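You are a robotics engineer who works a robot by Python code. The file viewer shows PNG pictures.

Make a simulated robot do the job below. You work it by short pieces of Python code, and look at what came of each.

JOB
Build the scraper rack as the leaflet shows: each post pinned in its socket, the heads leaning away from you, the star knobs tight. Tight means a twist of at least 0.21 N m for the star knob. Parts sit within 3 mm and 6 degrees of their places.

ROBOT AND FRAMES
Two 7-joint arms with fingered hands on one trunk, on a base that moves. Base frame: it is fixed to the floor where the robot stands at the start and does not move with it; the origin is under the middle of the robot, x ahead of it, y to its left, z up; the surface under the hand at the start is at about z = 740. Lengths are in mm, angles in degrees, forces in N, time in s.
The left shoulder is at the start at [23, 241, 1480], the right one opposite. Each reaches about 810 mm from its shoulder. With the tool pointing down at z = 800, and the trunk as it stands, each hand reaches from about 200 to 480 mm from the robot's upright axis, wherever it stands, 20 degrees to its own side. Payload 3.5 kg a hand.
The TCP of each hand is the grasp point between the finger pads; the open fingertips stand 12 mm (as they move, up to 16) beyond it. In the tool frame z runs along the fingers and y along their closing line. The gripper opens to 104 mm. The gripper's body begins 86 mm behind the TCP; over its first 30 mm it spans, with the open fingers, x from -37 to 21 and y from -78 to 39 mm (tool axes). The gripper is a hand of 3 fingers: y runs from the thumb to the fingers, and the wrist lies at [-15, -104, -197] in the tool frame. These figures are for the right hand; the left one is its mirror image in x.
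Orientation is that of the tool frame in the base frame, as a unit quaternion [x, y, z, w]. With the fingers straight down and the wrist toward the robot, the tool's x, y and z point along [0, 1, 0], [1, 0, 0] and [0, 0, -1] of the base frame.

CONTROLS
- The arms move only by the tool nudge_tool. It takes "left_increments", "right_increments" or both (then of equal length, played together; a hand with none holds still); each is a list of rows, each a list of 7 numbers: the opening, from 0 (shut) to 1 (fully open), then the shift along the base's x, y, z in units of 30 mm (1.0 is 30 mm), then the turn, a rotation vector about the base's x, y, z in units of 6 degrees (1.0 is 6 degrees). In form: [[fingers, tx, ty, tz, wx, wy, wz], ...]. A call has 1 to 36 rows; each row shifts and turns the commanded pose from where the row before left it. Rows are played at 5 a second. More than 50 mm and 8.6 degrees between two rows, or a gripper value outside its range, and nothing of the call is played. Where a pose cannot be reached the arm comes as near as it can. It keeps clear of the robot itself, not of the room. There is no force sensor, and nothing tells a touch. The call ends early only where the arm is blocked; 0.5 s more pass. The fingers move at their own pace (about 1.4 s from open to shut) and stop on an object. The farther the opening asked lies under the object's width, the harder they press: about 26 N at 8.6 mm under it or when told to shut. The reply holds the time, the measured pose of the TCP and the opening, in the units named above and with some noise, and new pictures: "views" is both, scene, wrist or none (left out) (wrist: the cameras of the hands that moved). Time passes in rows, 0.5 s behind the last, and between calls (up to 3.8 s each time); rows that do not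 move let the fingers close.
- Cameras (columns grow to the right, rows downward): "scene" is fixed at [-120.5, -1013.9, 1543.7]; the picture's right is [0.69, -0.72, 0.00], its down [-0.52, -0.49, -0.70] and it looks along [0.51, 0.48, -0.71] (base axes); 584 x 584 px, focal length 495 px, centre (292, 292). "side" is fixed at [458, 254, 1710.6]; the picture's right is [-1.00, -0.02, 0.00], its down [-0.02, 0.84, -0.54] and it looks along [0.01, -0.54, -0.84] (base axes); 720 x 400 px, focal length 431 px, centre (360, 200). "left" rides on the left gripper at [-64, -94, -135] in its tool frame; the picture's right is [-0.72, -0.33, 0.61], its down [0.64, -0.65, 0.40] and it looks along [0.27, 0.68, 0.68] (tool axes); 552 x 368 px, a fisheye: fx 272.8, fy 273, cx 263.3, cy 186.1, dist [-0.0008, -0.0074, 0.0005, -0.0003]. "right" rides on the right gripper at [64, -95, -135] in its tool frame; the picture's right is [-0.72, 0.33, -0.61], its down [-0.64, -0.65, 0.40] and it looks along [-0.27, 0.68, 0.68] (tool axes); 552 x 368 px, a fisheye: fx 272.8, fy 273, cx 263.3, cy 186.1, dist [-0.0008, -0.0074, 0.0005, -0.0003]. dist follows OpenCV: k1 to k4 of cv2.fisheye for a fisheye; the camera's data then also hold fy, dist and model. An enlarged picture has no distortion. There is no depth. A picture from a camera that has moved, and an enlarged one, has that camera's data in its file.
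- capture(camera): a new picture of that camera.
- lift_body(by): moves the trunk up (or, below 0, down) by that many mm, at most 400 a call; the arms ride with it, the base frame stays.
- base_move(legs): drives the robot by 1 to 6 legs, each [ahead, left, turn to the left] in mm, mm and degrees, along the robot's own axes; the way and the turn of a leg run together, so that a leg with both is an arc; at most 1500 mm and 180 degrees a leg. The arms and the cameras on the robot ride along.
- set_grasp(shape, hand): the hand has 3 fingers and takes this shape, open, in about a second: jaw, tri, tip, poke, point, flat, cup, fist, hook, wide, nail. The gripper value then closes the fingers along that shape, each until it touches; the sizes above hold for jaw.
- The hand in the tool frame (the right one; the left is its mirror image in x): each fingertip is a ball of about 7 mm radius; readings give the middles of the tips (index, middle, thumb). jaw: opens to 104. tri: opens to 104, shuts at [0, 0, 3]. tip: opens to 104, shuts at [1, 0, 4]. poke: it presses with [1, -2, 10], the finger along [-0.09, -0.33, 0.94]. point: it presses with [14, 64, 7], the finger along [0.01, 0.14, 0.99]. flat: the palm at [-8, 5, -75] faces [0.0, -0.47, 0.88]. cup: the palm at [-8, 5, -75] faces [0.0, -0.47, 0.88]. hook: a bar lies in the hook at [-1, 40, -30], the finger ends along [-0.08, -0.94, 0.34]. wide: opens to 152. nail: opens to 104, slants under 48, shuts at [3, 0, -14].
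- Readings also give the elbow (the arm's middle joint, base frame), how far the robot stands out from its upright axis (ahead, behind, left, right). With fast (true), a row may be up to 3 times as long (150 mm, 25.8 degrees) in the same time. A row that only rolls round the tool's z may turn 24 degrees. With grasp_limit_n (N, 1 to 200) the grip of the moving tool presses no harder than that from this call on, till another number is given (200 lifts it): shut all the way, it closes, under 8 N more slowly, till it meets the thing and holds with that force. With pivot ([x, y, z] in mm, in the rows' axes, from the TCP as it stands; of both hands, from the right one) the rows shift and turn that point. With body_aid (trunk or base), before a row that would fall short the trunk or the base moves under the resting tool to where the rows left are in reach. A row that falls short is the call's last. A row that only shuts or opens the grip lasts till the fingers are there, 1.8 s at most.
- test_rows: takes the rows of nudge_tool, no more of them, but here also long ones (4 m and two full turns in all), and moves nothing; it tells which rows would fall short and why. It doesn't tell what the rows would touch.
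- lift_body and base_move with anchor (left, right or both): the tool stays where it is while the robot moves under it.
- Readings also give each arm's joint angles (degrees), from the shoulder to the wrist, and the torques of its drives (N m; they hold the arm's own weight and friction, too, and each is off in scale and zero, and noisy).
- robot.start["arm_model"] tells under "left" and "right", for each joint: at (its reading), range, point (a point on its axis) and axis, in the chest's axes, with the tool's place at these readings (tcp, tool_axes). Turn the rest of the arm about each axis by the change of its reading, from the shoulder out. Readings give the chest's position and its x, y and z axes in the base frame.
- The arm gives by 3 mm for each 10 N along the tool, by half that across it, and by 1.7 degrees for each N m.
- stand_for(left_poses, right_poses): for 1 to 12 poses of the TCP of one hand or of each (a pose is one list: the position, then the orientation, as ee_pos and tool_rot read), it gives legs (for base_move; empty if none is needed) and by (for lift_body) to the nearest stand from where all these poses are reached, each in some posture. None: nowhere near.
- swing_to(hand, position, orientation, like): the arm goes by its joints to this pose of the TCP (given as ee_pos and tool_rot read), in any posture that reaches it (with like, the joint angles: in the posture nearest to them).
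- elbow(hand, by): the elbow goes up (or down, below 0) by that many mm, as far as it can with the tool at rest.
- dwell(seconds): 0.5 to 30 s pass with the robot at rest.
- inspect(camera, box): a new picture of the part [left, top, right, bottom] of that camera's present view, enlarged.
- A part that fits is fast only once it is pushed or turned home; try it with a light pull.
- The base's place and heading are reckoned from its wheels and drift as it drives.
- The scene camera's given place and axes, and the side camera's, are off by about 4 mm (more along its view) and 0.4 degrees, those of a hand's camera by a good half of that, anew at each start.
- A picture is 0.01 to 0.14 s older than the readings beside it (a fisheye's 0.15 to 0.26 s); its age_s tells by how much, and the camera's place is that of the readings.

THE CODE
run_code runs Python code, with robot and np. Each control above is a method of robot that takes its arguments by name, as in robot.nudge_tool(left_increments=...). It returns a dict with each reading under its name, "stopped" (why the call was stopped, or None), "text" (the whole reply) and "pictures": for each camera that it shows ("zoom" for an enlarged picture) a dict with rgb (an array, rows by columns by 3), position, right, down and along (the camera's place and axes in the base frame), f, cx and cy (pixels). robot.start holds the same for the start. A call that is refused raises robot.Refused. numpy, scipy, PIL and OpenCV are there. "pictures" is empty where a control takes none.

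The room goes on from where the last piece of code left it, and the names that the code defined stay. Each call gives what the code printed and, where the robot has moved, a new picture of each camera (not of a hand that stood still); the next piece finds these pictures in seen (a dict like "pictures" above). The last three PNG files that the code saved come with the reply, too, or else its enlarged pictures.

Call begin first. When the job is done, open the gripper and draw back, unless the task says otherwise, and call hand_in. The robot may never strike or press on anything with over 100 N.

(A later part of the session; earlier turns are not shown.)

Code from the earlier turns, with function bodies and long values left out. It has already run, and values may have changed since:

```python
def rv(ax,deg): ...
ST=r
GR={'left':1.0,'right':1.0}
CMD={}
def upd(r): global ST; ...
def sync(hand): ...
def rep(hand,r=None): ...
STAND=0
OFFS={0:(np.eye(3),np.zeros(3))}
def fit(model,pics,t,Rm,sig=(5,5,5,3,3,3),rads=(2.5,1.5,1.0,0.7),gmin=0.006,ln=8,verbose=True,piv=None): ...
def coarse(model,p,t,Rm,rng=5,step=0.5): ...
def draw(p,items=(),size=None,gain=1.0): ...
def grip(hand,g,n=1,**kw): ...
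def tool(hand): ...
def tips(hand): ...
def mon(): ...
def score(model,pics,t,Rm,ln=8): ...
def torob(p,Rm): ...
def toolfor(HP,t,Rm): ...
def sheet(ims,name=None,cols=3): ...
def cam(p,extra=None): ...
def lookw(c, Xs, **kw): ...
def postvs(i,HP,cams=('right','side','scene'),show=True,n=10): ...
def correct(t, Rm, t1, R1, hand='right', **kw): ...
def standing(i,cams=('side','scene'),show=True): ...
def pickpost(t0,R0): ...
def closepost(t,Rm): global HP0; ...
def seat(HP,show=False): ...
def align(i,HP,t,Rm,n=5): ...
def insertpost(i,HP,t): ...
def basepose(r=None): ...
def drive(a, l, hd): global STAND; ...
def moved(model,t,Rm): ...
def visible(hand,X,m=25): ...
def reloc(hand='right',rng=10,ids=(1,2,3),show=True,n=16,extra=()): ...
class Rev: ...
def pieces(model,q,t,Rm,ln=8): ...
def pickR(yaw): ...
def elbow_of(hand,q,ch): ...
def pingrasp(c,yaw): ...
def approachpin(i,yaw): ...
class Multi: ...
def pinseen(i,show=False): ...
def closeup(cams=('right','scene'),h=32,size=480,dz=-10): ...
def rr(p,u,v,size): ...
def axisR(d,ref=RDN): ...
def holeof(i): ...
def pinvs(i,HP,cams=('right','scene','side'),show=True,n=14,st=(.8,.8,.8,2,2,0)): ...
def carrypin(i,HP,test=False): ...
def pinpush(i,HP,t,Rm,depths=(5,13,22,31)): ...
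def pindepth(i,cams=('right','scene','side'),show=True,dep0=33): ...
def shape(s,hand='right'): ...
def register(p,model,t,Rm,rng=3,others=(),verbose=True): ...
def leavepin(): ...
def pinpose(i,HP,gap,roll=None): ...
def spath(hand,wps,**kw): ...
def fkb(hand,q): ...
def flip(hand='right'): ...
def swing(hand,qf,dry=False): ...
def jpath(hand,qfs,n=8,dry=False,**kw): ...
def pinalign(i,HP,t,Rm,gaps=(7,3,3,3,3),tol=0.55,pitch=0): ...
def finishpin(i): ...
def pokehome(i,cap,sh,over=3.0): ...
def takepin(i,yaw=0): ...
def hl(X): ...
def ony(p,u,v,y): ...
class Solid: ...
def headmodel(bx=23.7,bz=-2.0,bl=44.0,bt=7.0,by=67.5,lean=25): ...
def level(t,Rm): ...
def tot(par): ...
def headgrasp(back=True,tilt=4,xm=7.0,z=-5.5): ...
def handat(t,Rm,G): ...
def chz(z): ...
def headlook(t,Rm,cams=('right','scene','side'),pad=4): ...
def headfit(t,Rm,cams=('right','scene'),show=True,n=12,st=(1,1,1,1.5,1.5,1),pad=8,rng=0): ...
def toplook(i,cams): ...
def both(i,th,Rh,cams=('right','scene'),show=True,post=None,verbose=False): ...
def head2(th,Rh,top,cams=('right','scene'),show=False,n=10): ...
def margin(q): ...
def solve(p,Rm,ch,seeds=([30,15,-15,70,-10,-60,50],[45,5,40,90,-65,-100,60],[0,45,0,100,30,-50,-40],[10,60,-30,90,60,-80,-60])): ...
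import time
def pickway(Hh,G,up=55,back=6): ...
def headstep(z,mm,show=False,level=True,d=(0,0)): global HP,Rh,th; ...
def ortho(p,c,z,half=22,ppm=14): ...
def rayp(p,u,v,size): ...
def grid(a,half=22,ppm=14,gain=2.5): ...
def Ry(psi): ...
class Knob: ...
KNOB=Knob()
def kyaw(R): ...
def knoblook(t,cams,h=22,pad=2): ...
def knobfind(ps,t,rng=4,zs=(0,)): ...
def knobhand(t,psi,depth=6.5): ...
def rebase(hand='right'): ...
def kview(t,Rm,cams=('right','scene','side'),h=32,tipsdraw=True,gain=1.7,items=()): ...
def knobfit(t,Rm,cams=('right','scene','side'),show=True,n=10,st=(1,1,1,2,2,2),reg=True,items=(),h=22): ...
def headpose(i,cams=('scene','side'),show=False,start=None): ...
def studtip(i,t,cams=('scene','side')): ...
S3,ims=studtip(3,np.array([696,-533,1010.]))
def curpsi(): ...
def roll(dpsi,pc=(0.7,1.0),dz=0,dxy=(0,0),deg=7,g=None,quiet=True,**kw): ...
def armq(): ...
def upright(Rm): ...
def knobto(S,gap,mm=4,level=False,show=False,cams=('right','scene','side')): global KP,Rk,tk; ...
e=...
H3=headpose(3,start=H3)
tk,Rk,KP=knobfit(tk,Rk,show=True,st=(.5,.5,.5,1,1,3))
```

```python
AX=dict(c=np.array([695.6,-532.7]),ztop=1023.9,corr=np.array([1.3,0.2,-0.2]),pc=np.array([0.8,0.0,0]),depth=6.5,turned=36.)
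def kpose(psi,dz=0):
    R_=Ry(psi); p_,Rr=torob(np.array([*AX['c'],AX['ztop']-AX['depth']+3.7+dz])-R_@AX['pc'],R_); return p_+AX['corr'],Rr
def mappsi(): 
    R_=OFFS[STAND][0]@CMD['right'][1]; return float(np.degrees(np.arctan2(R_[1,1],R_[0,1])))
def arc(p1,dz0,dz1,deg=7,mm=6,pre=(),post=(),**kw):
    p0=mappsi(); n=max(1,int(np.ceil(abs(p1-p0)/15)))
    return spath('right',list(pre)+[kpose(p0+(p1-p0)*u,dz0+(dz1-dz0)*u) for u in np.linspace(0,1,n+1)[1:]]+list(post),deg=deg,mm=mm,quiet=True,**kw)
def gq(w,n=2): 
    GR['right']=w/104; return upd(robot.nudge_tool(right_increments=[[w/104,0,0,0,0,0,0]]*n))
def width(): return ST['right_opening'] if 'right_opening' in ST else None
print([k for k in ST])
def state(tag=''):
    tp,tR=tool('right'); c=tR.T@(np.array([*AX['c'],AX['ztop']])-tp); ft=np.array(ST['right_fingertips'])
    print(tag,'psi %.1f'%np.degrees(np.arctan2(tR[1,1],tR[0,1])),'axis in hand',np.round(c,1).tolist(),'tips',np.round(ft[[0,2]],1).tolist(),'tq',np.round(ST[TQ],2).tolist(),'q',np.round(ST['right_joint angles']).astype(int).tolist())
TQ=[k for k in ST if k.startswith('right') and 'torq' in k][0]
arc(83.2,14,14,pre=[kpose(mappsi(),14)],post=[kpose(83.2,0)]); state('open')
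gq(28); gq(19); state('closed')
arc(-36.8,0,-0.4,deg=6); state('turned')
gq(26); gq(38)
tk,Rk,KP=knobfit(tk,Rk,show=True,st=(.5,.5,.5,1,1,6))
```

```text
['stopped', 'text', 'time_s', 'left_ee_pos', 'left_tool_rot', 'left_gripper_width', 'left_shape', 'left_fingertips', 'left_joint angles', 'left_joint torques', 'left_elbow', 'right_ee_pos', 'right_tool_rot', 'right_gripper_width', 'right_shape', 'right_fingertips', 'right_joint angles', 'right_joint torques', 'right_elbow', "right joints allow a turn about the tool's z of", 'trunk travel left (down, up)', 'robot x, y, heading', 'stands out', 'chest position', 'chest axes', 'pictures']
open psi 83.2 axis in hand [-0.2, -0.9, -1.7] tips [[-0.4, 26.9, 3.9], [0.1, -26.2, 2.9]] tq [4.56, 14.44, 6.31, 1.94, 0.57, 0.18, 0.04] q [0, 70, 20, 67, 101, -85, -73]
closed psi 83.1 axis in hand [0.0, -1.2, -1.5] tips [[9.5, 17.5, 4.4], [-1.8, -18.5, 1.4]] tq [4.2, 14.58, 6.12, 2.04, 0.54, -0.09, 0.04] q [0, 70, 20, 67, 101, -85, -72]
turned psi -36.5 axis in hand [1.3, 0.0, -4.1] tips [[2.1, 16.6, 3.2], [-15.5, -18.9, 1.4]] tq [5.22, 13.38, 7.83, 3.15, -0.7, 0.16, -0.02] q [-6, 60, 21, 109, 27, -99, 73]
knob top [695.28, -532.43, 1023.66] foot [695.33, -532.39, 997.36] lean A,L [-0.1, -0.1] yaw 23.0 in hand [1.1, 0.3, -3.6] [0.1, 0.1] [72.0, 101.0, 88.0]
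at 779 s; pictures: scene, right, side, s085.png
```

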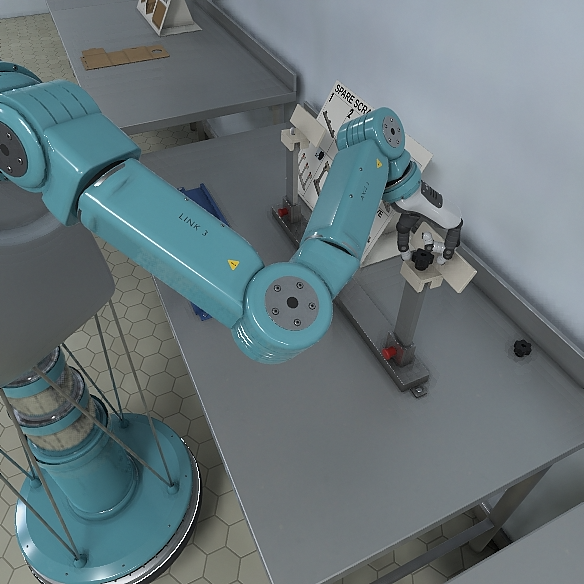

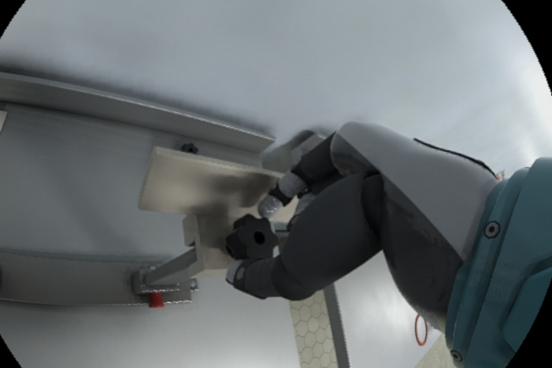

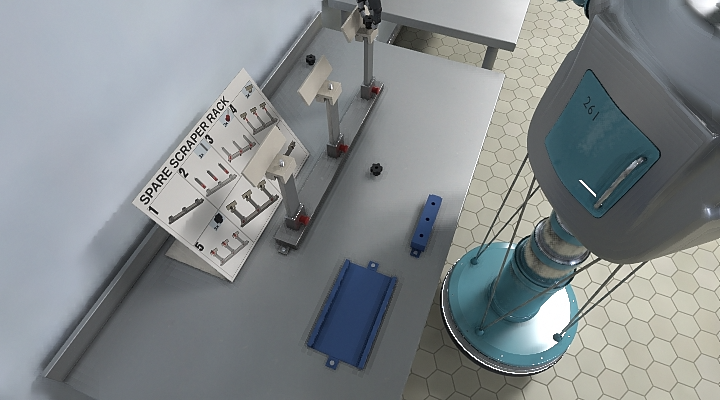

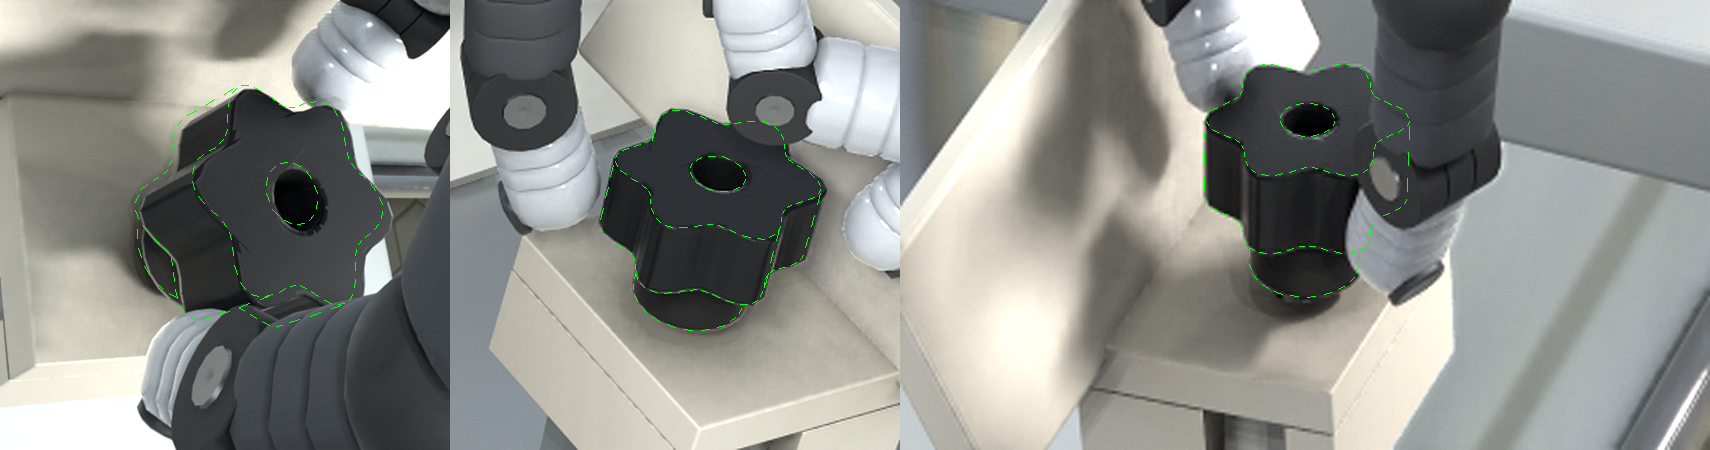

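```python
AX['turned']+=90; AX['ztop']=1023.65; AX['yaw']=kyaw(Rk)
def kmeas(dpsi,cams=('scene','side'),show=False):
    # the knob on the stud, expected to have turned by dpsi
    global tk,Rk
    ps=knoblook(np.array([*AX['c'],AX['ztop']]),cams,h=22); best=None
    t0=np.array([*AX['c'],AX['ztop']+dpsi/360*1.25])
    for d in np.arange(-25,35,5.):
        R_=rv([0,0,1],AX['yaw']+dpsi+d); t_,R_=fit(KNOB,ps,t0,R_,sig=(2,2,1,.5,.5,5),rads=(2,1.2),piv=(0,0,-7),verbose=False)
        s=score(KNOB,ps,t_,R_).sum()
        if best is None or s>best[0]: best=(s,t_,R_)
    tk,Rk=fit(KNOB,ps,best[1],best[2],sig=(2,2,1,.5,.5,5),rads=(1,.7),piv=(0,0,-7),verbose=False)
    d=(kyaw(Rk)-AX['yaw']-dpsi+15)%60-15+dpsi; AX['turned']-=d; AX['yaw']=kyaw(Rk); AX['ztop']=tk[2]
    print('knob',np.round(tk,2).tolist(),'lean',np.round(np.degrees(Rk[:2,2]),1).tolist(),'yaw %.1f step %.1f total %.0f'%(kyaw(Rk)%60,-d,AX['turned']),np.round(score(KNOB,ps,tk,Rk)).tolist())
    if show: sheet([draw(p,[(KNOB,tk,Rk)],size=450 if p['cam']!='side' else 810,gain=1.7) for p in ps],cols=3)
    return -d
def stroke(lo,amp,w=23,show=False,lag=3,cams=('scene','side')):
    v=lo+(AX['yaw']+30-lo)%60
    arc(v,14,14,pre=[kpose(mappsi(),14)],post=[kpose(v,0)])
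    gq(29); gq(w); state('closed')
    arc(v-amp-lag,0,-amp/360*1.25,deg=6); state('turned')
    gq(28); gq(38)
    return kmeas(-amp,show=show,cams=cams)
t0=time.time()
for k in range(2):
    d=stroke(70,120,show=k==1)
    if d<95: break
print(time.time()-t0)
```

```text
closed psi 112.8 axis in hand [1.1, -0.6, -2.5] tips [[1.8, 20.4, 4.4], [0.1, -17.3, 1.9]] tq [6.88, 12.53, 4.6, 2.15, 0.52, -0.27, 0.05] q [40, 68, -12, 46, 95, -106, -104]
turned psi -10.3 axis in hand [0.6, 0.5, -1.4] tips [[0.4, 20.5, 3.0], [0.5, -19.0, 1.6]] tq [3.23, 10.75, 7.27, 2.07, -0.32, 0.6, 0.0] q [-27, 63, 38, 110, 41, -78, 52]
knob [698.07, -532.68, 1023.32] lean [0.5, -0.1] yaw 22.0 step 121.0 total 247 [102.0, 102.0]
closed psi 111.9 axis in hand [0.8, 0.5, -2.7] tips [[-0.1, 20.2, 4.5], [1.3, -21.8, 3.1]] tq [6.93, 11.74, 4.89, 1.82, 0.57, -0.15, 0.02] q [41, 70, -18, 46, 100, -104, -104]
turned psi -11.1 axis in hand [1.8, -0.7, -2.6] tips [[-0.1, 20.2, 4.5], [-0.2, -21.5, 3.4]] tq [2.91, 10.75, 7.07, 1.2, -0.33, 0.3, -0.01] q [-34, 67, 40, 110, 42, -75, 57]
knob [697.33, -532.54, 1022.93] lean [0.2, -0.2] yaw 25.4 step 116.6 total 364 [101.0, 105.0]
36.52999806404114
at 810 s; pictures: scene, right, side, s086.png
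```

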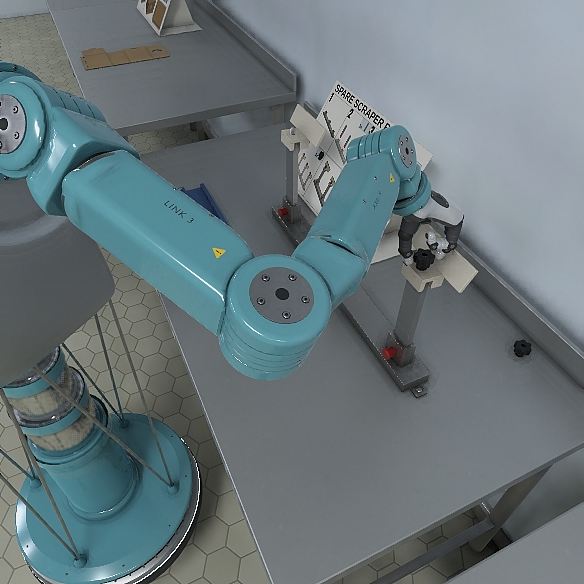

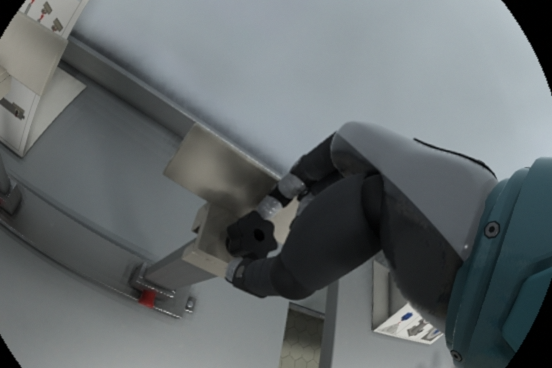

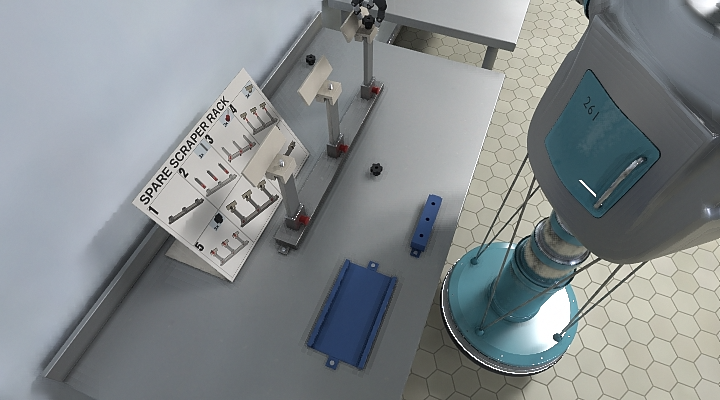

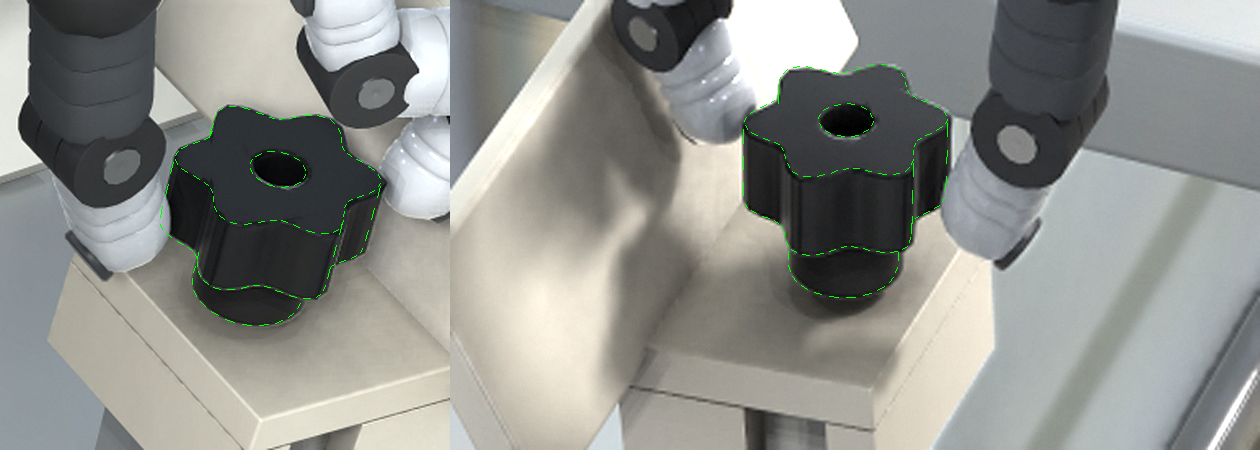

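```python
def stroke(lo,end,w=23,show=False,lag=3,cams=('scene','side')):
    v=lo+(AX['yaw']+30-lo)%60; amp=v-end
    arc(v,14,14,pre=[kpose(mappsi(),14)],post=[kpose(v,0)])
    gq(29); gq(w); state('closed')
    arc(v-amp-lag,0,-amp/360*1.25,deg=6); state('turned')
    gq(28); gq(36)
    d=kmeas(-amp,show=show,cams=cams)
    if ST['right_joint angles'][1]>66:
        spath('right',[kpose(mappsi(),14)],quiet=True); upd(robot.elbow(hand='right',by=-35))
    return amp-d
for k in range(5):
    d=stroke(65,-35,show=k==4)
    if d>22: break
H3=headpose(3,start=H3)
```

```text
closed psi 115.2 axis in hand [0.8, 0.2, -2.2] tips [[0.6, 19.9, 4.2], [-0.2, -22.1, 2.5]] tq [6.83, 6.36, 3.81, -2.8, 0.44, -0.27, 0.03] q [-62, 110, 22, 44, 164, -86, -124]
turned psi -38.2 axis in hand [1.2, 0.2, -0.6] tips [[1.1, 18.9, 4.0], [-0.1, -21.2, 2.5]] tq [4.85, 10.66, 7.06, 0.19, -0.52, -0.06, 0.07] q [-33, 81, 28, 109, 43, -86, 94]
knob [696.11, -532.43, 1022.39] lean [0.1, -0.0] yaw 0.1 step 145.3 total 509 [101.0, 88.0]
closed psi 90.1 axis in hand [1.2, 0.9, -0.3] tips [[-0.4, 19.0, 4.2], [0.6, -20.7, 3.3]] tq [5.17, 13.58, 6.02, -1.37, 0.54, -0.07, 0.01] q [-25, 95, 6, 63, 145, -69, -94]
turned psi -38.2 axis in hand [1.9, -0.2, -2.2] tips [[1.4, 18.9, 4.2], [0.6, -20.7, 3.3]] tq [4.7, 11.28, 6.88, 0.58, -0.39, 0.08, 0.05] q [-30, 80, 27, 109, 42, -87, 93]
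knob [698.27, -532.45, 1021.85] lean [0.6, -0.2] yaw 54.0 step 126.0 total 635 [100.0, 94.0]
closed psi 84.0 axis in hand [0.6, -0.9, -0.9] tips [[-0.7, 19.9, 4.9], [-0.6, -20.8, 2.2]] tq [4.27, 15.12, 6.67, 0.85, 0.57, 0.2, 0.0] q [-9, 79, 16, 67, 115, -77, -76]
turned psi -37.9 axis in hand [1.6, -0.4, -1.0] tips [[-0.7, 19.9, 4.9], [-0.1, -21.3, 2.4]] tq [4.52, 12.0, 7.08, 0.77, -0.5, 0.0, 0.07] q [-21, 76, 23, 109, 39, -90, 89]
knob [695.3, -532.01, 1021.5] lean [-0.4, -0.1] yaw 54.3 step 119.7 total 755 [99.0, 88.0]
closed psi 84.1 axis in hand [1.0, -0.1, -0.7] tips [[-0.2, 18.6, 3.8], [-0.4, -19.8, 2.9]] tq [3.99, 15.02, 6.45, 1.07, 0.55, 0.05, 0.0] q [-7, 77, 17, 67, 111, -79, -75]
turned psi -38.1 axis in hand [1.0, 0.1, -0.1] tips [[0.1, 18.0, 3.8], [1.1, -21.5, 2.7]] tq [4.41, 12.23, 7.03, 1.19, -0.41, 0.18, 0.0] q [-17, 72, 21, 109, 37, -92, 86]
knob [698.24, -532.35, 1021.12] lean [0.4, 0.1] yaw 53.5 step 120.8 total 875 [102.0, 93.0]
closed psi 83.8 axis in hand [1.6, 0.8, 1.1] tips [[0.8, 18.9, 4.0], [0.2, -21.0, 3.6]] tq [4.56, 15.18, 6.3, 1.11, 0.48, 0.2, 0.01] q [-4, 75, 18, 67, 108, -81, -74]
turned psi -37.9 axis in hand [1.5, 0.4, -0.2] tips [[0.0, 19.5, 3.2], [1.5, -22.2, 2.5]] tq [3.69, 12.46, 6.8, 1.4, -0.47, 0.06, -0.01] q [-12, 69, 20, 109, 34, -95, 83]
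knob [695.08, -531.94, 1020.67] lean [-0.3, -0.3] yaw 52.6 step 121.0 total 996 [98.0, 90.0]
head 3 [695.8, -531.65, 994.08] rot [-0.37, 4.3, -1.2] [85.0, 89.0]
at 889 s; pictures: scene, right, side, s087.png
```

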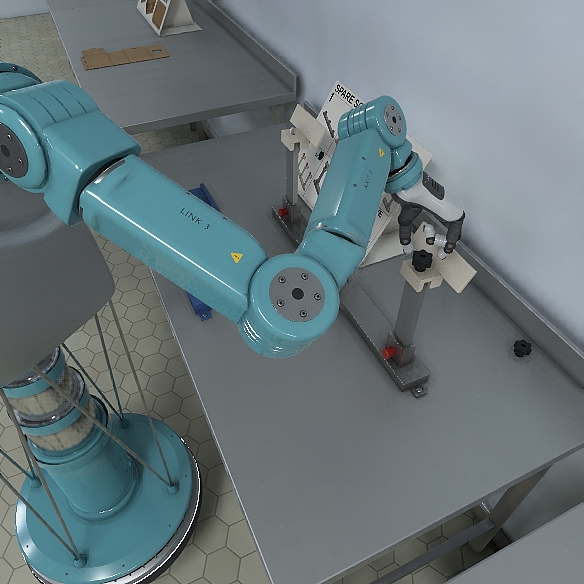

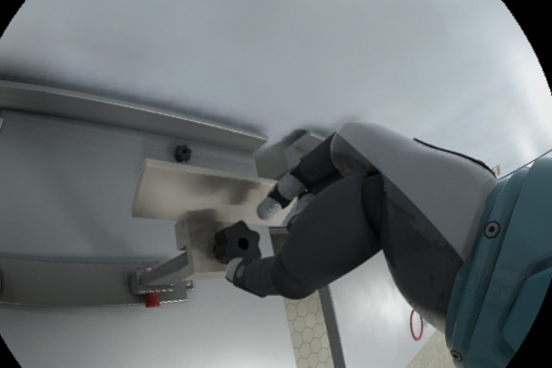

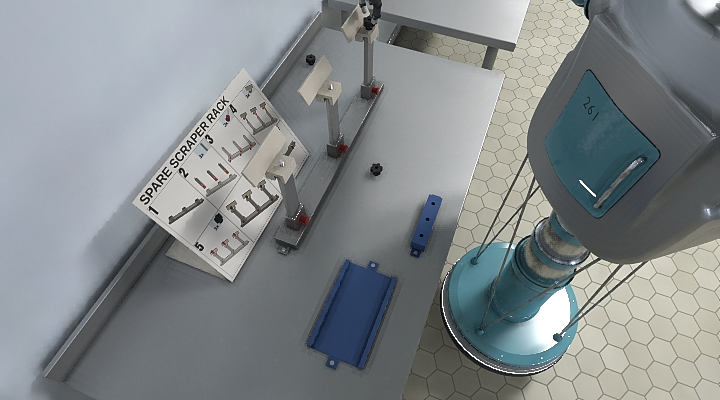

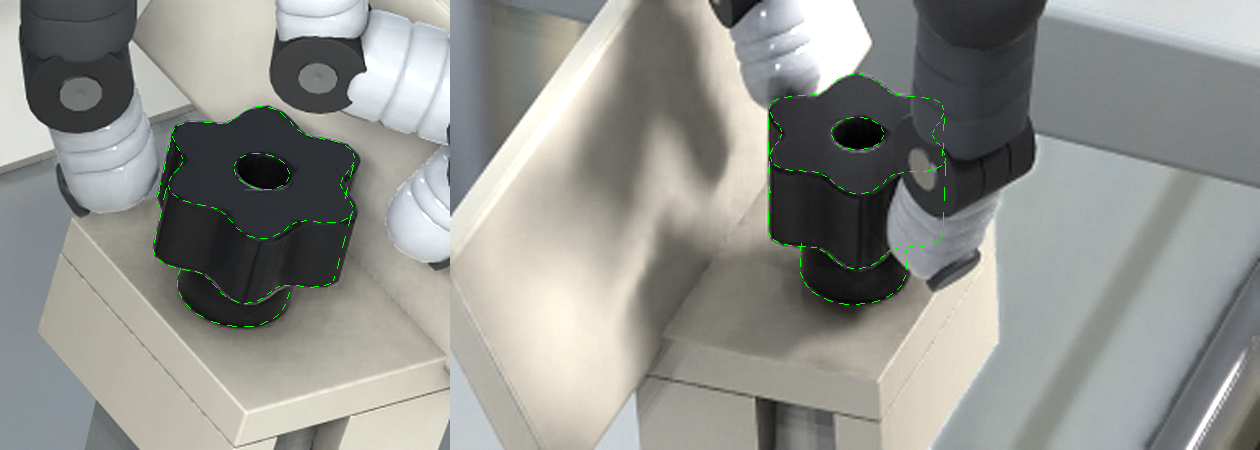

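```python
for k in range(4):
    d=stroke(60,-35,show=False)
    H3=headpose(3,start=H3)
    if d>12: break
ps=kview(tk,Rk,tipsdraw=False)
```

```text
closed psi 82.5 axis in hand [-0.1, -0.4, 0.8] tips [[-0.1, 18.6, 3.9], [-0.4, -21.2, 2.9]] tq [4.07, 14.86, 6.03, 1.64, 0.49, 0.08, 0.03] q [-3, 72, 21, 68, 103, -83, -72]
turned psi -37.6 axis in hand [2.0, -0.9, -0.4] tips [[-0.1, 18.6, 3.9], [0.6, -19.9, 2.8]] tq [4.16, 12.45, 6.55, 2.11, -0.4, 0.31, 0.02] q [-8, 63, 21, 109, 30, -98, 77]
knob [697.78, -532.35, 1020.26] lean [0.3, 0.1] yaw 54.1 step 118.5 total 1115 [97.0, 95.0]
head 3 [698.2, -532.01, 994.23] rot [-0.4, 4.74, -0.56] [84.0, 89.0]
closed psi 84.4 axis in hand [0.1, -1.2, 1.9] tips [[-0.2, 19.8, 3.9], [0.0, -20.5, 2.9]] tq [4.33, 14.84, 6.16, 1.45, 0.58, 0.14, 0.01] q [-4, 74, 18, 67, 108, -81, -75]
turned psi -37.8 axis in hand [0.9, -0.1, 1.8] tips [[-0.6, 20.0, 2.0], [0.0, -20.5, 2.9]] tq [4.54, 12.5, 6.47, 1.49, -0.49, 0.0, 0.07] q [-11, 67, 20, 109, 33, -96, 81]
knob [696.1, -531.92, 1019.91] lean [0.0, 0.1] yaw 54.5 step 119.6 total 1235 [100.0, 95.0]
head 3 [696.59, -531.64, 994.03] rot [-0.33, 2.81, -1.03] [86.0, 88.0]
closed psi 84.7 axis in hand [-0.5, -1.1, 2.2] tips [[-0.5, 20.0, 3.5], [0.6, -19.9, 2.2]] tq [4.84, 15.12, 5.99, 1.87, 0.67, 0.09, 0.03] q [0, 72, 18, 66, 104, -85, -74]
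turned psi -37.8 axis in hand [1.6, -0.2, 2.1] tips [[0.7, 19.9, 4.1], [-0.2, -20.0, 2.9]] tq [3.68, 11.62, 6.58, 2.28, -0.32, 0.3, 0.01] q [-8, 63, 20, 109, 30, -98, 77]
knob [697.48, -532.02, 1019.43] lean [-0.1, 0.0] yaw 54.4 step 120.0 total 1355 [99.0, 95.0]
head 3 [697.55, -531.66, 993.93] rot [-0.41, 1.59, -0.84] [87.0, 88.0]
closed psi 84.6 axis in hand [-0.5, 1.4, 1.5] tips [[1.0, 20.3, 4.6], [-0.4, -22.1, 3.1]] tq [4.36, 15.16, 6.46, 1.4, 0.54, 0.07, 0.02] q [-3, 75, 17, 67, 108, -82, -75]
turned psi -37.7 axis in hand [1.9, 1.0, 1.5] tips [[0.4, 18.5, 3.2], [-1.5, -22.0, 2.8]] tq [4.66, 12.59, 6.61, 1.57, -0.56, 0.01, 0.09] q [-11, 67, 20, 109, 33, -96, 81]
knob [694.47, -532.26, 1019.15] lean [-0.2, -0.2] yaw 5.7 step 108.8 total 1463 [101.0, 90.0]
head 3 [694.64, -531.76, 993.68] rot [-0.29, 0.05, -2.05] [85.0, 89.0]
at 950 s; pictures: scene, side, s088.png
```

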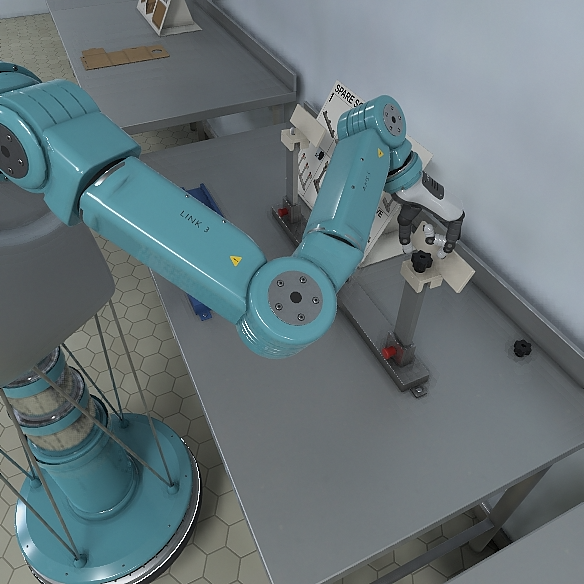

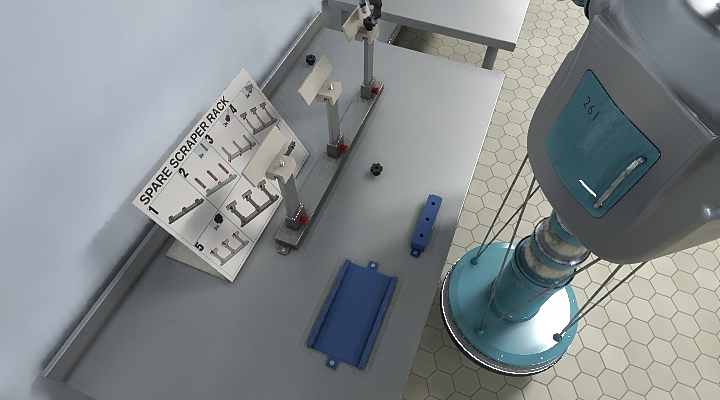

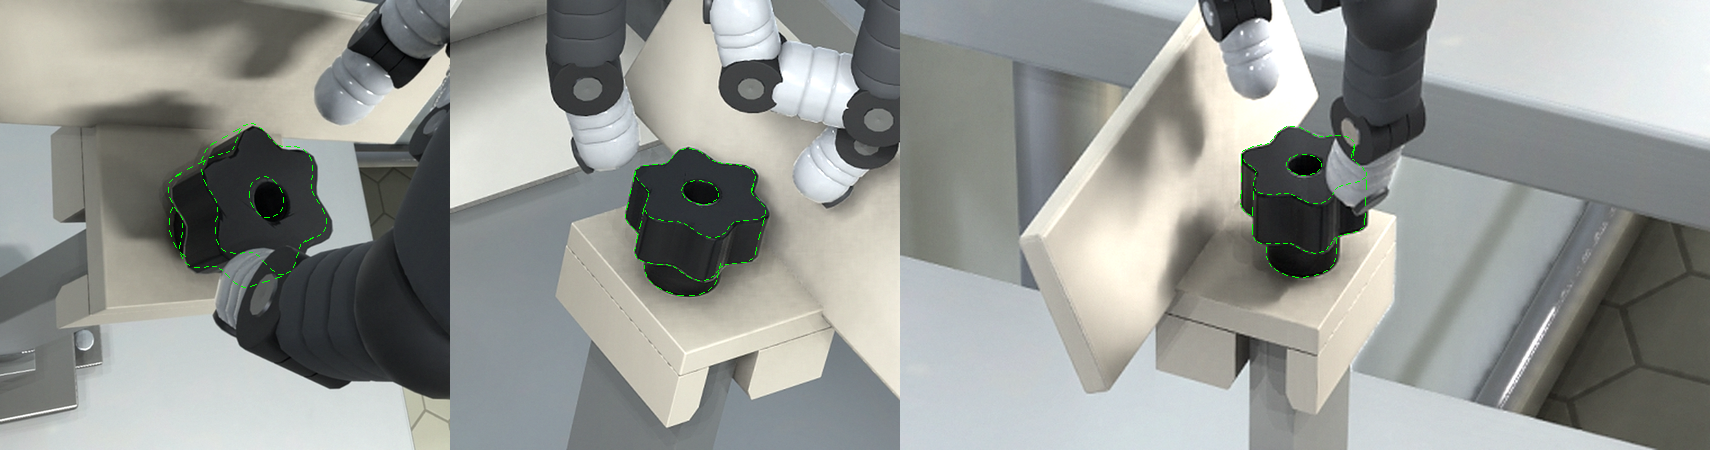

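```python
sync('right'); AX['corr']=np.array([0.5,0,0]); AX['c']=np.array([695.8,-532.3])
spath('right',[kpose(mappsi(),48)],quiet=True)
shape('jaw'); gq(42,3)
AX['pc']=np.array([-1.5,0.0,0]); AX['depth']=7
v=60+(AX['yaw']+30-60)%60
arc(v,48,20,post=[kpose(v,0)]); upd(robot.dwell(seconds=0.5)); state('open')
def tq(n=4):
    a=[]
    for i in range(n): upd(robot.dwell(seconds=0.5)); a.append(ST[TQ])
    return np.mean(a,0)
tq0=tq(); print(np.round(tq0,3))
gq(33); gq(28); state('28'); print(np.round(ST['right_fingertips'],1).tolist(),ST['right_gripper_width'])
gq(24); print(np.round(ST['right_fingertips'],1).tolist(),ST['right_gripper_width'])
ps=kview(tk,Rk,cams=('right','side'))
```

```text
right p=[ 696.1 -543.9 1065.1] w=97.3 q=[-2, 64, 23, 110, 31, -105, 73] tq=[4.55, 12.26, 6.38, 2.13, -0.46, 0.25, 0.01] zc=1290.8 | err=[-0.  -1.9  0.5] rot=[-0.09, -0.07, 0.0]
[[4.7, 56.8, 3.7], [-10.7, 55.1, 3.6], [0.7, -58.1, 1.4]]
open psi 95.5 axis in hand [-0.2, 0.6, -3.4] tips [[5.6, 28.2, 3.4], [0.0, -28.5, 4.0]] tq [4.88, 14.8, 5.77, 1.98, 0.6, 0.0, 0.03] q [14, 70, 7, 59, 101, -93, -86]
[ 5.1 14.7  5.7  2.   0.6  0.   0. ]
28 psi 95.5 axis in hand [-0.3, 0.6, -3.2] tips [[6.1, 20.5, 4.0], [0.8, -21.1, 3.3]] tq [4.71, 14.73, 5.6, 2.03, 0.57, 0.06, -0.01] q [14, 70, 7, 59, 101, -93, -86]
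[[6.1, 20.5, 4.0], [-11.1, 19.8, 3.0], [0.8, -21.1, 3.3]] 28.5
[[6.1, 20.5, 4.0], [-11.3, 20.0, 2.3], [0.8, -21.1, 3.3]] 25.6
at 965 s; pictures: scene, right, side, s089.png
```

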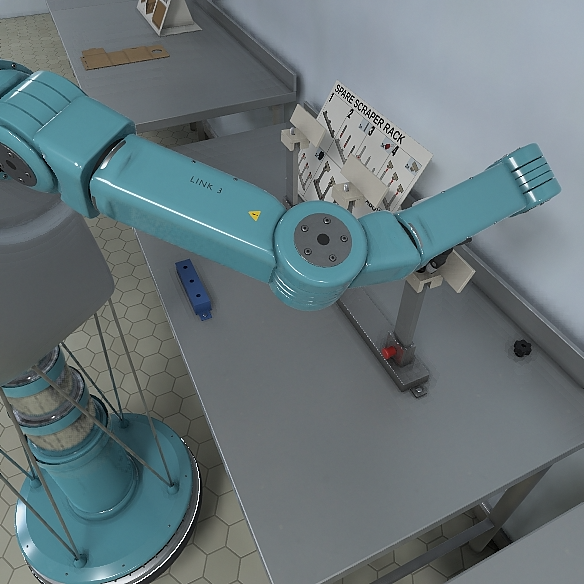

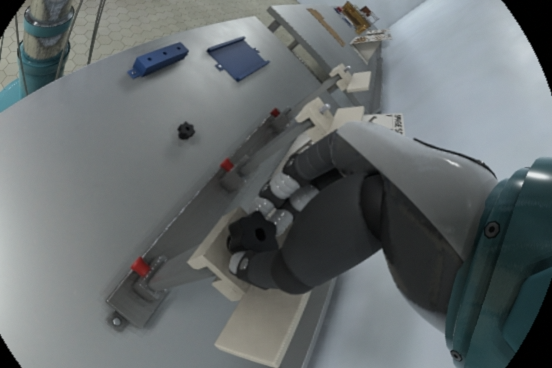

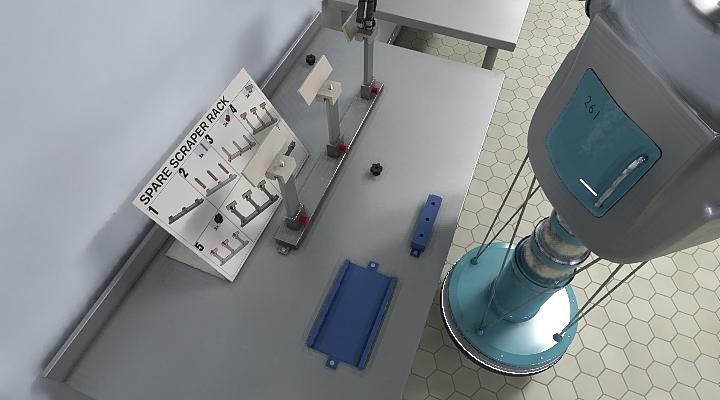

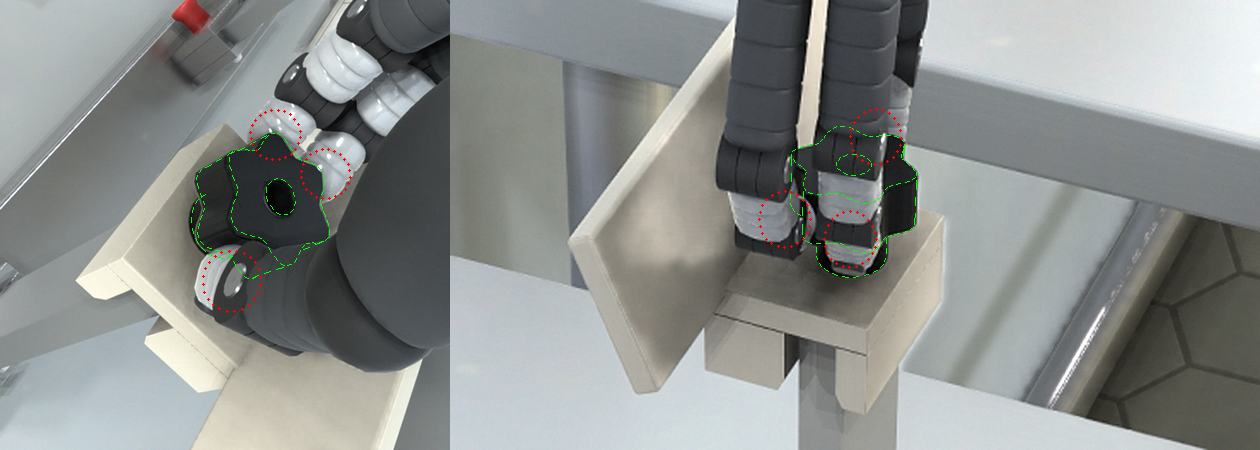

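```python
np.set_printoptions(precision=2,suppress=True,linewidth=200)
def kangle(dexp,span=(-20,21),show=False,cams=('right',)):
    # knob yaw from the hand camera while gripped
    t0=np.array([*AX['c'],AX['ztop']]); ps=knoblook(t0,cams,h=24); best=None
    for d in np.arange(span[0],span[1],6.):
        R_=rv([0,0,1],AX['yaw']+dexp+d); t1=coarse(KNOB,ps[0],t0,R_,rng=4); t_,R_=fit(KNOB,ps,t1,R_,sig=(3,3,.5,.5,.5,5),rads=(1.5,1),piv=(0,0,-7),verbose=False)
        s=score(KNOB,ps,t_,R_).sum()
        if best is None or s>best[0]: best=(s,t_,R_)
    s,t_,R_=best; d=(kyaw(R_)-AX['yaw']-dexp+30)%60-30+dexp
    return d,t_,R_,ps
gq(19,3); print(tq(2)-tq0,np.round(ST['right_fingertips'],1).tolist(),ST['right_gripper_width'])
d=0; ims=[]
for k in range(1,5):
    arc(v-10*k,0,0,deg=3); a=tq(3)
    d,t_,R_,ps=kangle(d-4,span=(-12,13)); ims.append(draw(ps[0],[(KNOB,t_,R_)],size=380,gain=1.7))
    print(10*k,'knob %.1f'%-d,np.round(t_,1),'tq',a-tq0,np.round(ST['right_fingertips'],1).tolist(),ST['right_gripper_width'])
    if abs(a[6]-tq0[6])>0.33: break
sheet(ims,cols=4)
```

```text
[-0.57 -0.67 -0.55 -0.23 -0.22 -0.01 -0.03] [[6.8, 19.2, 3.9], [-10.7, 18.4, 2.8], [-0.6, -20.4, 2.3]] 23.1
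10 knob 4.8 [ 693.9 -531.2 1019.9] tq [-1.29 -0.66 -0.2  -0.45 -0.21  0.19  0.03] [[6.1, 19.7, 3.9], [-10.5, 18.0, 2.7], [0.1, -21.0, 2.6]] 23.3
20 knob 12.9 [ 694.6 -532.7 1020.2] tq [-0.96  0.03  0.94 -0.21 -0.12  0.41  0.06] [[6.1, 19.7, 3.9], [-10.5, 18.0, 2.7], [0.0, -20.7, 2.5]] 22.9
30 knob 19.9 [ 694.  -532.4 1020.2] tq [-1.52 -0.89  0.95 -0.1  -0.21  0.5   0.08] [[6.1, 19.7, 3.9], [-10.5, 18.0, 2.7], [0.0, -20.7, 2.5]] 22.9
40 knob 28.0 [ 693.8 -531.2 1020.6] tq [-2.28 -2.    0.47 -0.15 -0.29  0.56  0.1 ] [[6.7, 19.3, 4.1], [-11.3, 18.4, 3.9], [0.1, -19.1, 1.7]] 23.1
at 980 s; pictures: scene, right, side, s090.png
```

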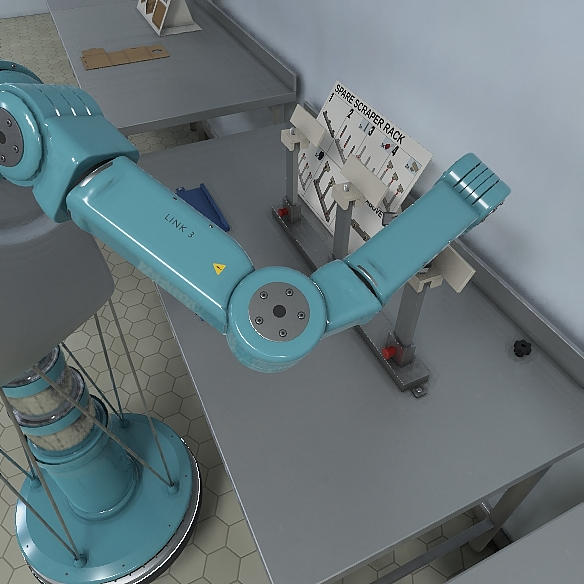

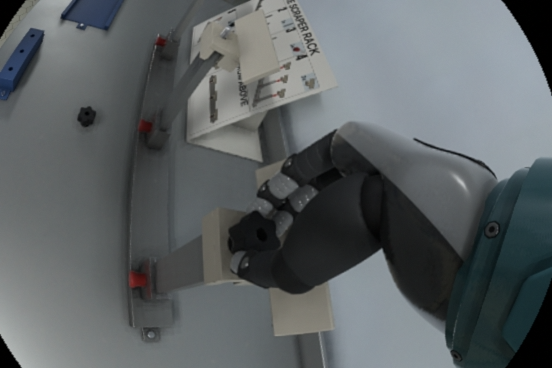

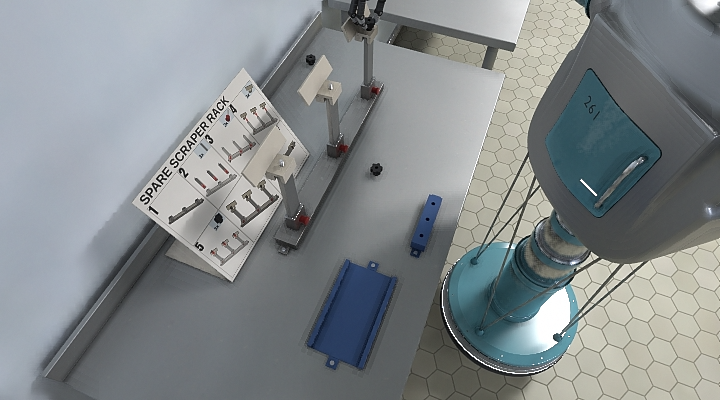

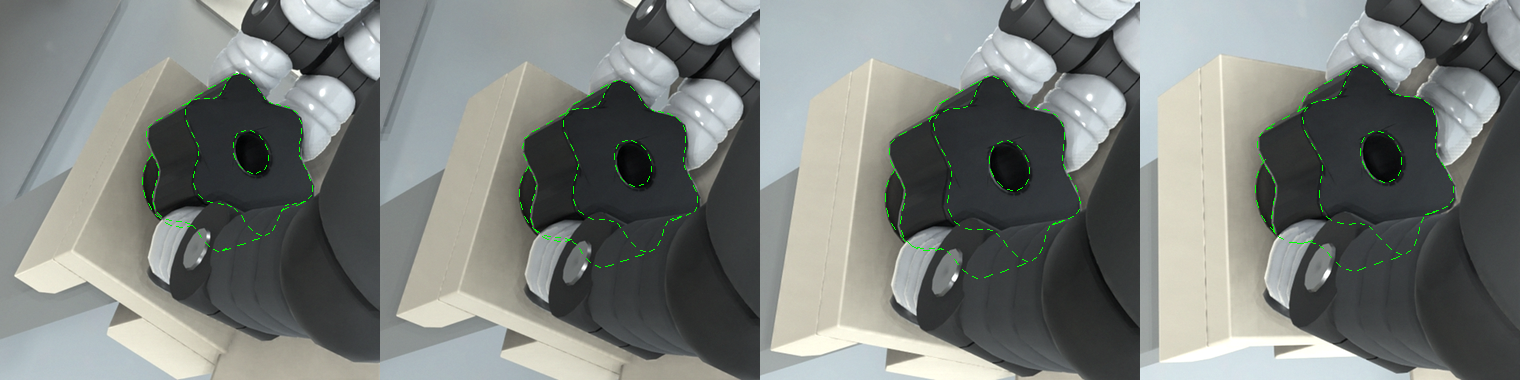

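```python
gq(27); gq(33); gq(42); a=tq(3); print(a-tq0)
arc(-30,20,20,pre=[kpose(mappsi(),20)]); upd(robot.dwell(seconds=0.5))
kmeas(-28,show=True)
H3=headpose(3,start=H3)
```

```text
[-2.05 -1.56  0.9   0.34 -0.16  0.42  0.  ]
knob [698.17, -532.21, 1019.05] lean [0.4, 0.1] yaw 39.4 step 26.3 total 1490 [101.0, 100.0]
head 3 [697.97, -531.75, 993.72] rot [-0.39, 0.82, -1.12] [87.0, 90.0]
at 988 s; pictures: scene, right, side, s091.png
```

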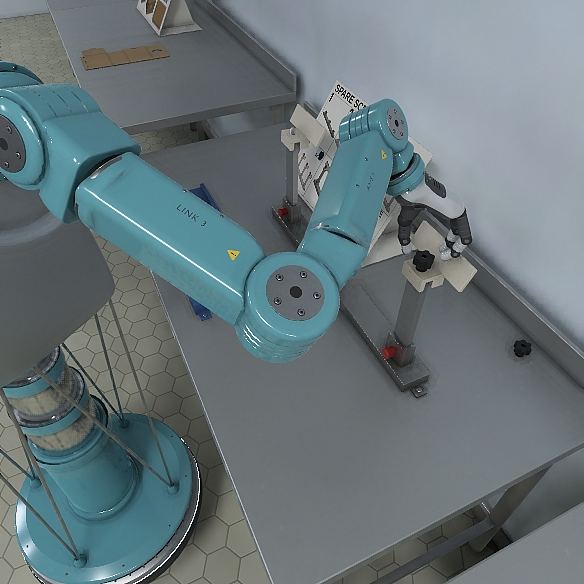

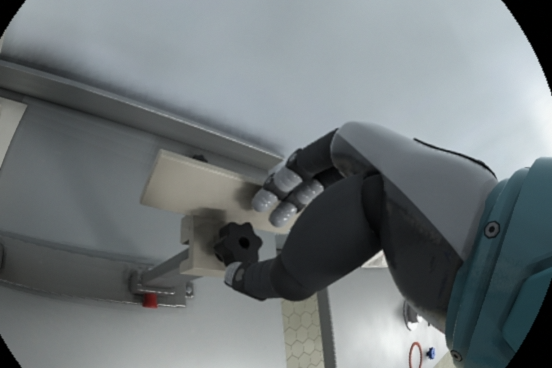

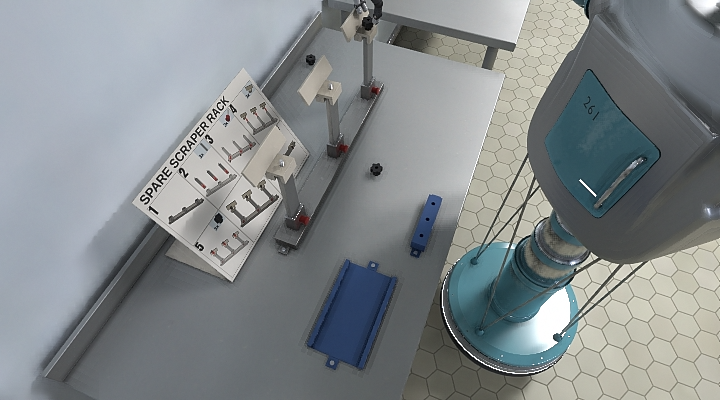

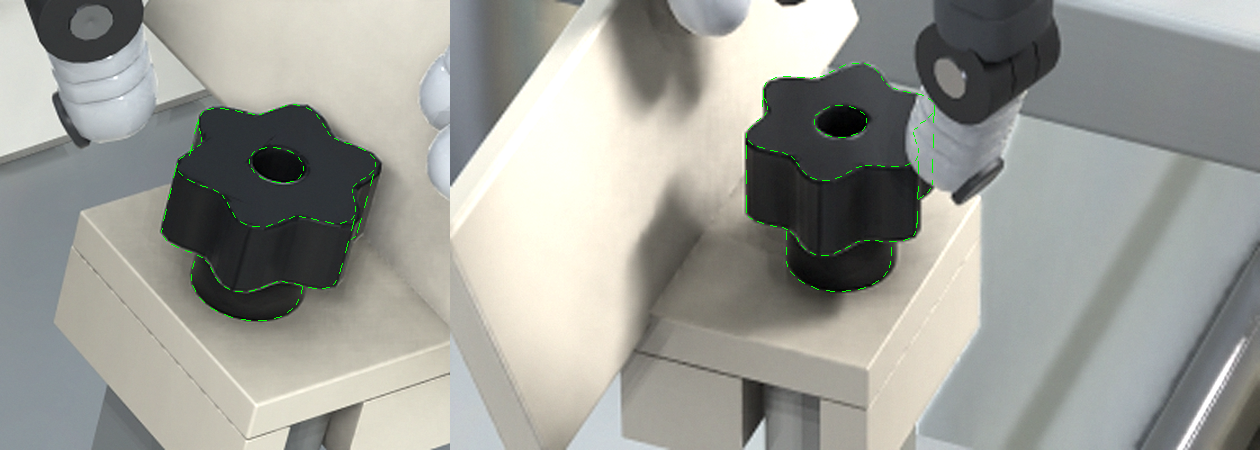

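```python
def twist(v,pc,w,steps,cap=0.29,depth=7,cams=('right',)):
    AX['pc']=np.array([pc[0],pc[1],0]); AX['depth']=depth
    arc(v,20,20,post=[kpose(v,0)]); upd(robot.dwell(seconds=0.5)); state('open')
    tq0=tq(4); gq(33); gq(28); gq(23)
    gq(w,3); print('closed',tq(2)-tq0,np.round(ST['right_fingertips'],1).tolist(),ST['right_gripper_width'])
    d=0; ims=[]; last=0
    for s in steps:
        arc(v-s,0,0,deg=3); a=tq(3)
        d,t_,R_,ps=kangle(d-(s-last)*0.5,span=(-12,13),cams=cams); ims.append(draw(ps[0],[(KNOB,t_,R_)],size=330,gain=1.7)); last=s
        print(s,'knob %.1f'%-d,np.round(t_,1),'tq',a-tq0,np.round(ST['right_fingertips'],1).tolist(),ST['right_gripper_width'])
        if a[6]-tq0[6]>cap: break
    sheet(ims,cols=5); return a,d
def letgo(a,d,back=8):
    arc(mappsi()+back,0,0,deg=3); gq(27); gq(33); gq(42); b=tq(4); print('J7 loaded - free %.3f -> twist %.3f'%(a[6]-b[6],(a[6]-b[6])/0.794))
    arc(-30,20,20,pre=[kpose(mappsi(),20)]); upd(robot.dwell(seconds=0.5))
    kmeas(d)
v=90+(AX['yaw']-90)%60
a,d=twist(v,(-2.5,2.0),18,(10,20,30,40,50))
```

```text
open psi 99.3 axis in hand [-2.6, 2.9, -3.9] tips [[6.0, 27.6, 4.0], [-0.2, -29.4, 2.8]] tq [5.03, 15.0, 5.9, 1.49, 0.6, -0.04, 0.03] q [18, 74, -3, 57, 108, -92, -91]
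closed [-0.17  0.37  0.07 -0.18 -0.16  0.22 -0.04] [[6.4, 17.7, 3.7], [-11.2, 19.9, 4.8], [1.2, -18.3, 3.2]] 23.7
10 knob 3.0 [ 698.3 -535.3 1019.9] tq [ 0.09  0.81  1.04 -1.21 -0.21  0.61  0.04] [[5.6, 17.2, 2.9], [-9.7, 21.1, 3.6], [-1.2, -18.7, 3.1]] 22.9
20 knob 15.2 [ 698.6 -534.7 1020.9] tq [-1.11 -0.28  1.2  -1.25 -0.49  0.91  0.04] [[6.2, 16.7, 3.7], [-12.1, 20.0, 4.6], [0.2, -18.0, 2.9]] 23.0
30 knob 20.3 [ 698.  -535.7 1019.1] tq [-1.34 -0.81  1.69 -0.81 -0.43  0.84  0.07] [[6.2, 16.7, 3.7], [-11.3, 19.6, 4.3], [0.3, -19.3, 3.3]] 23.4
40 knob 26.8 [ 700.5 -535.5 1020.5] tq [-1.94 -1.67  2.61 -0.82 -0.9   1.23 -0.05] [[5.3, 14.9, 3.1], [-11.3, 19.6, 4.3], [3.5, -16.9, 2.1]] 22.5
50 knob 21.2 [ 698.4 -536.2 1020.6] tq [-2.17 -1.89  2.95 -1.53 -1.38  1.17 -0.11] [[6.2, 14.0, 2.8], [-9.8, 21.1, 4.2], [0.1, -16.9, 2.9]] 23.2
at 1016 s; pictures: scene, right, side, s092.png
```

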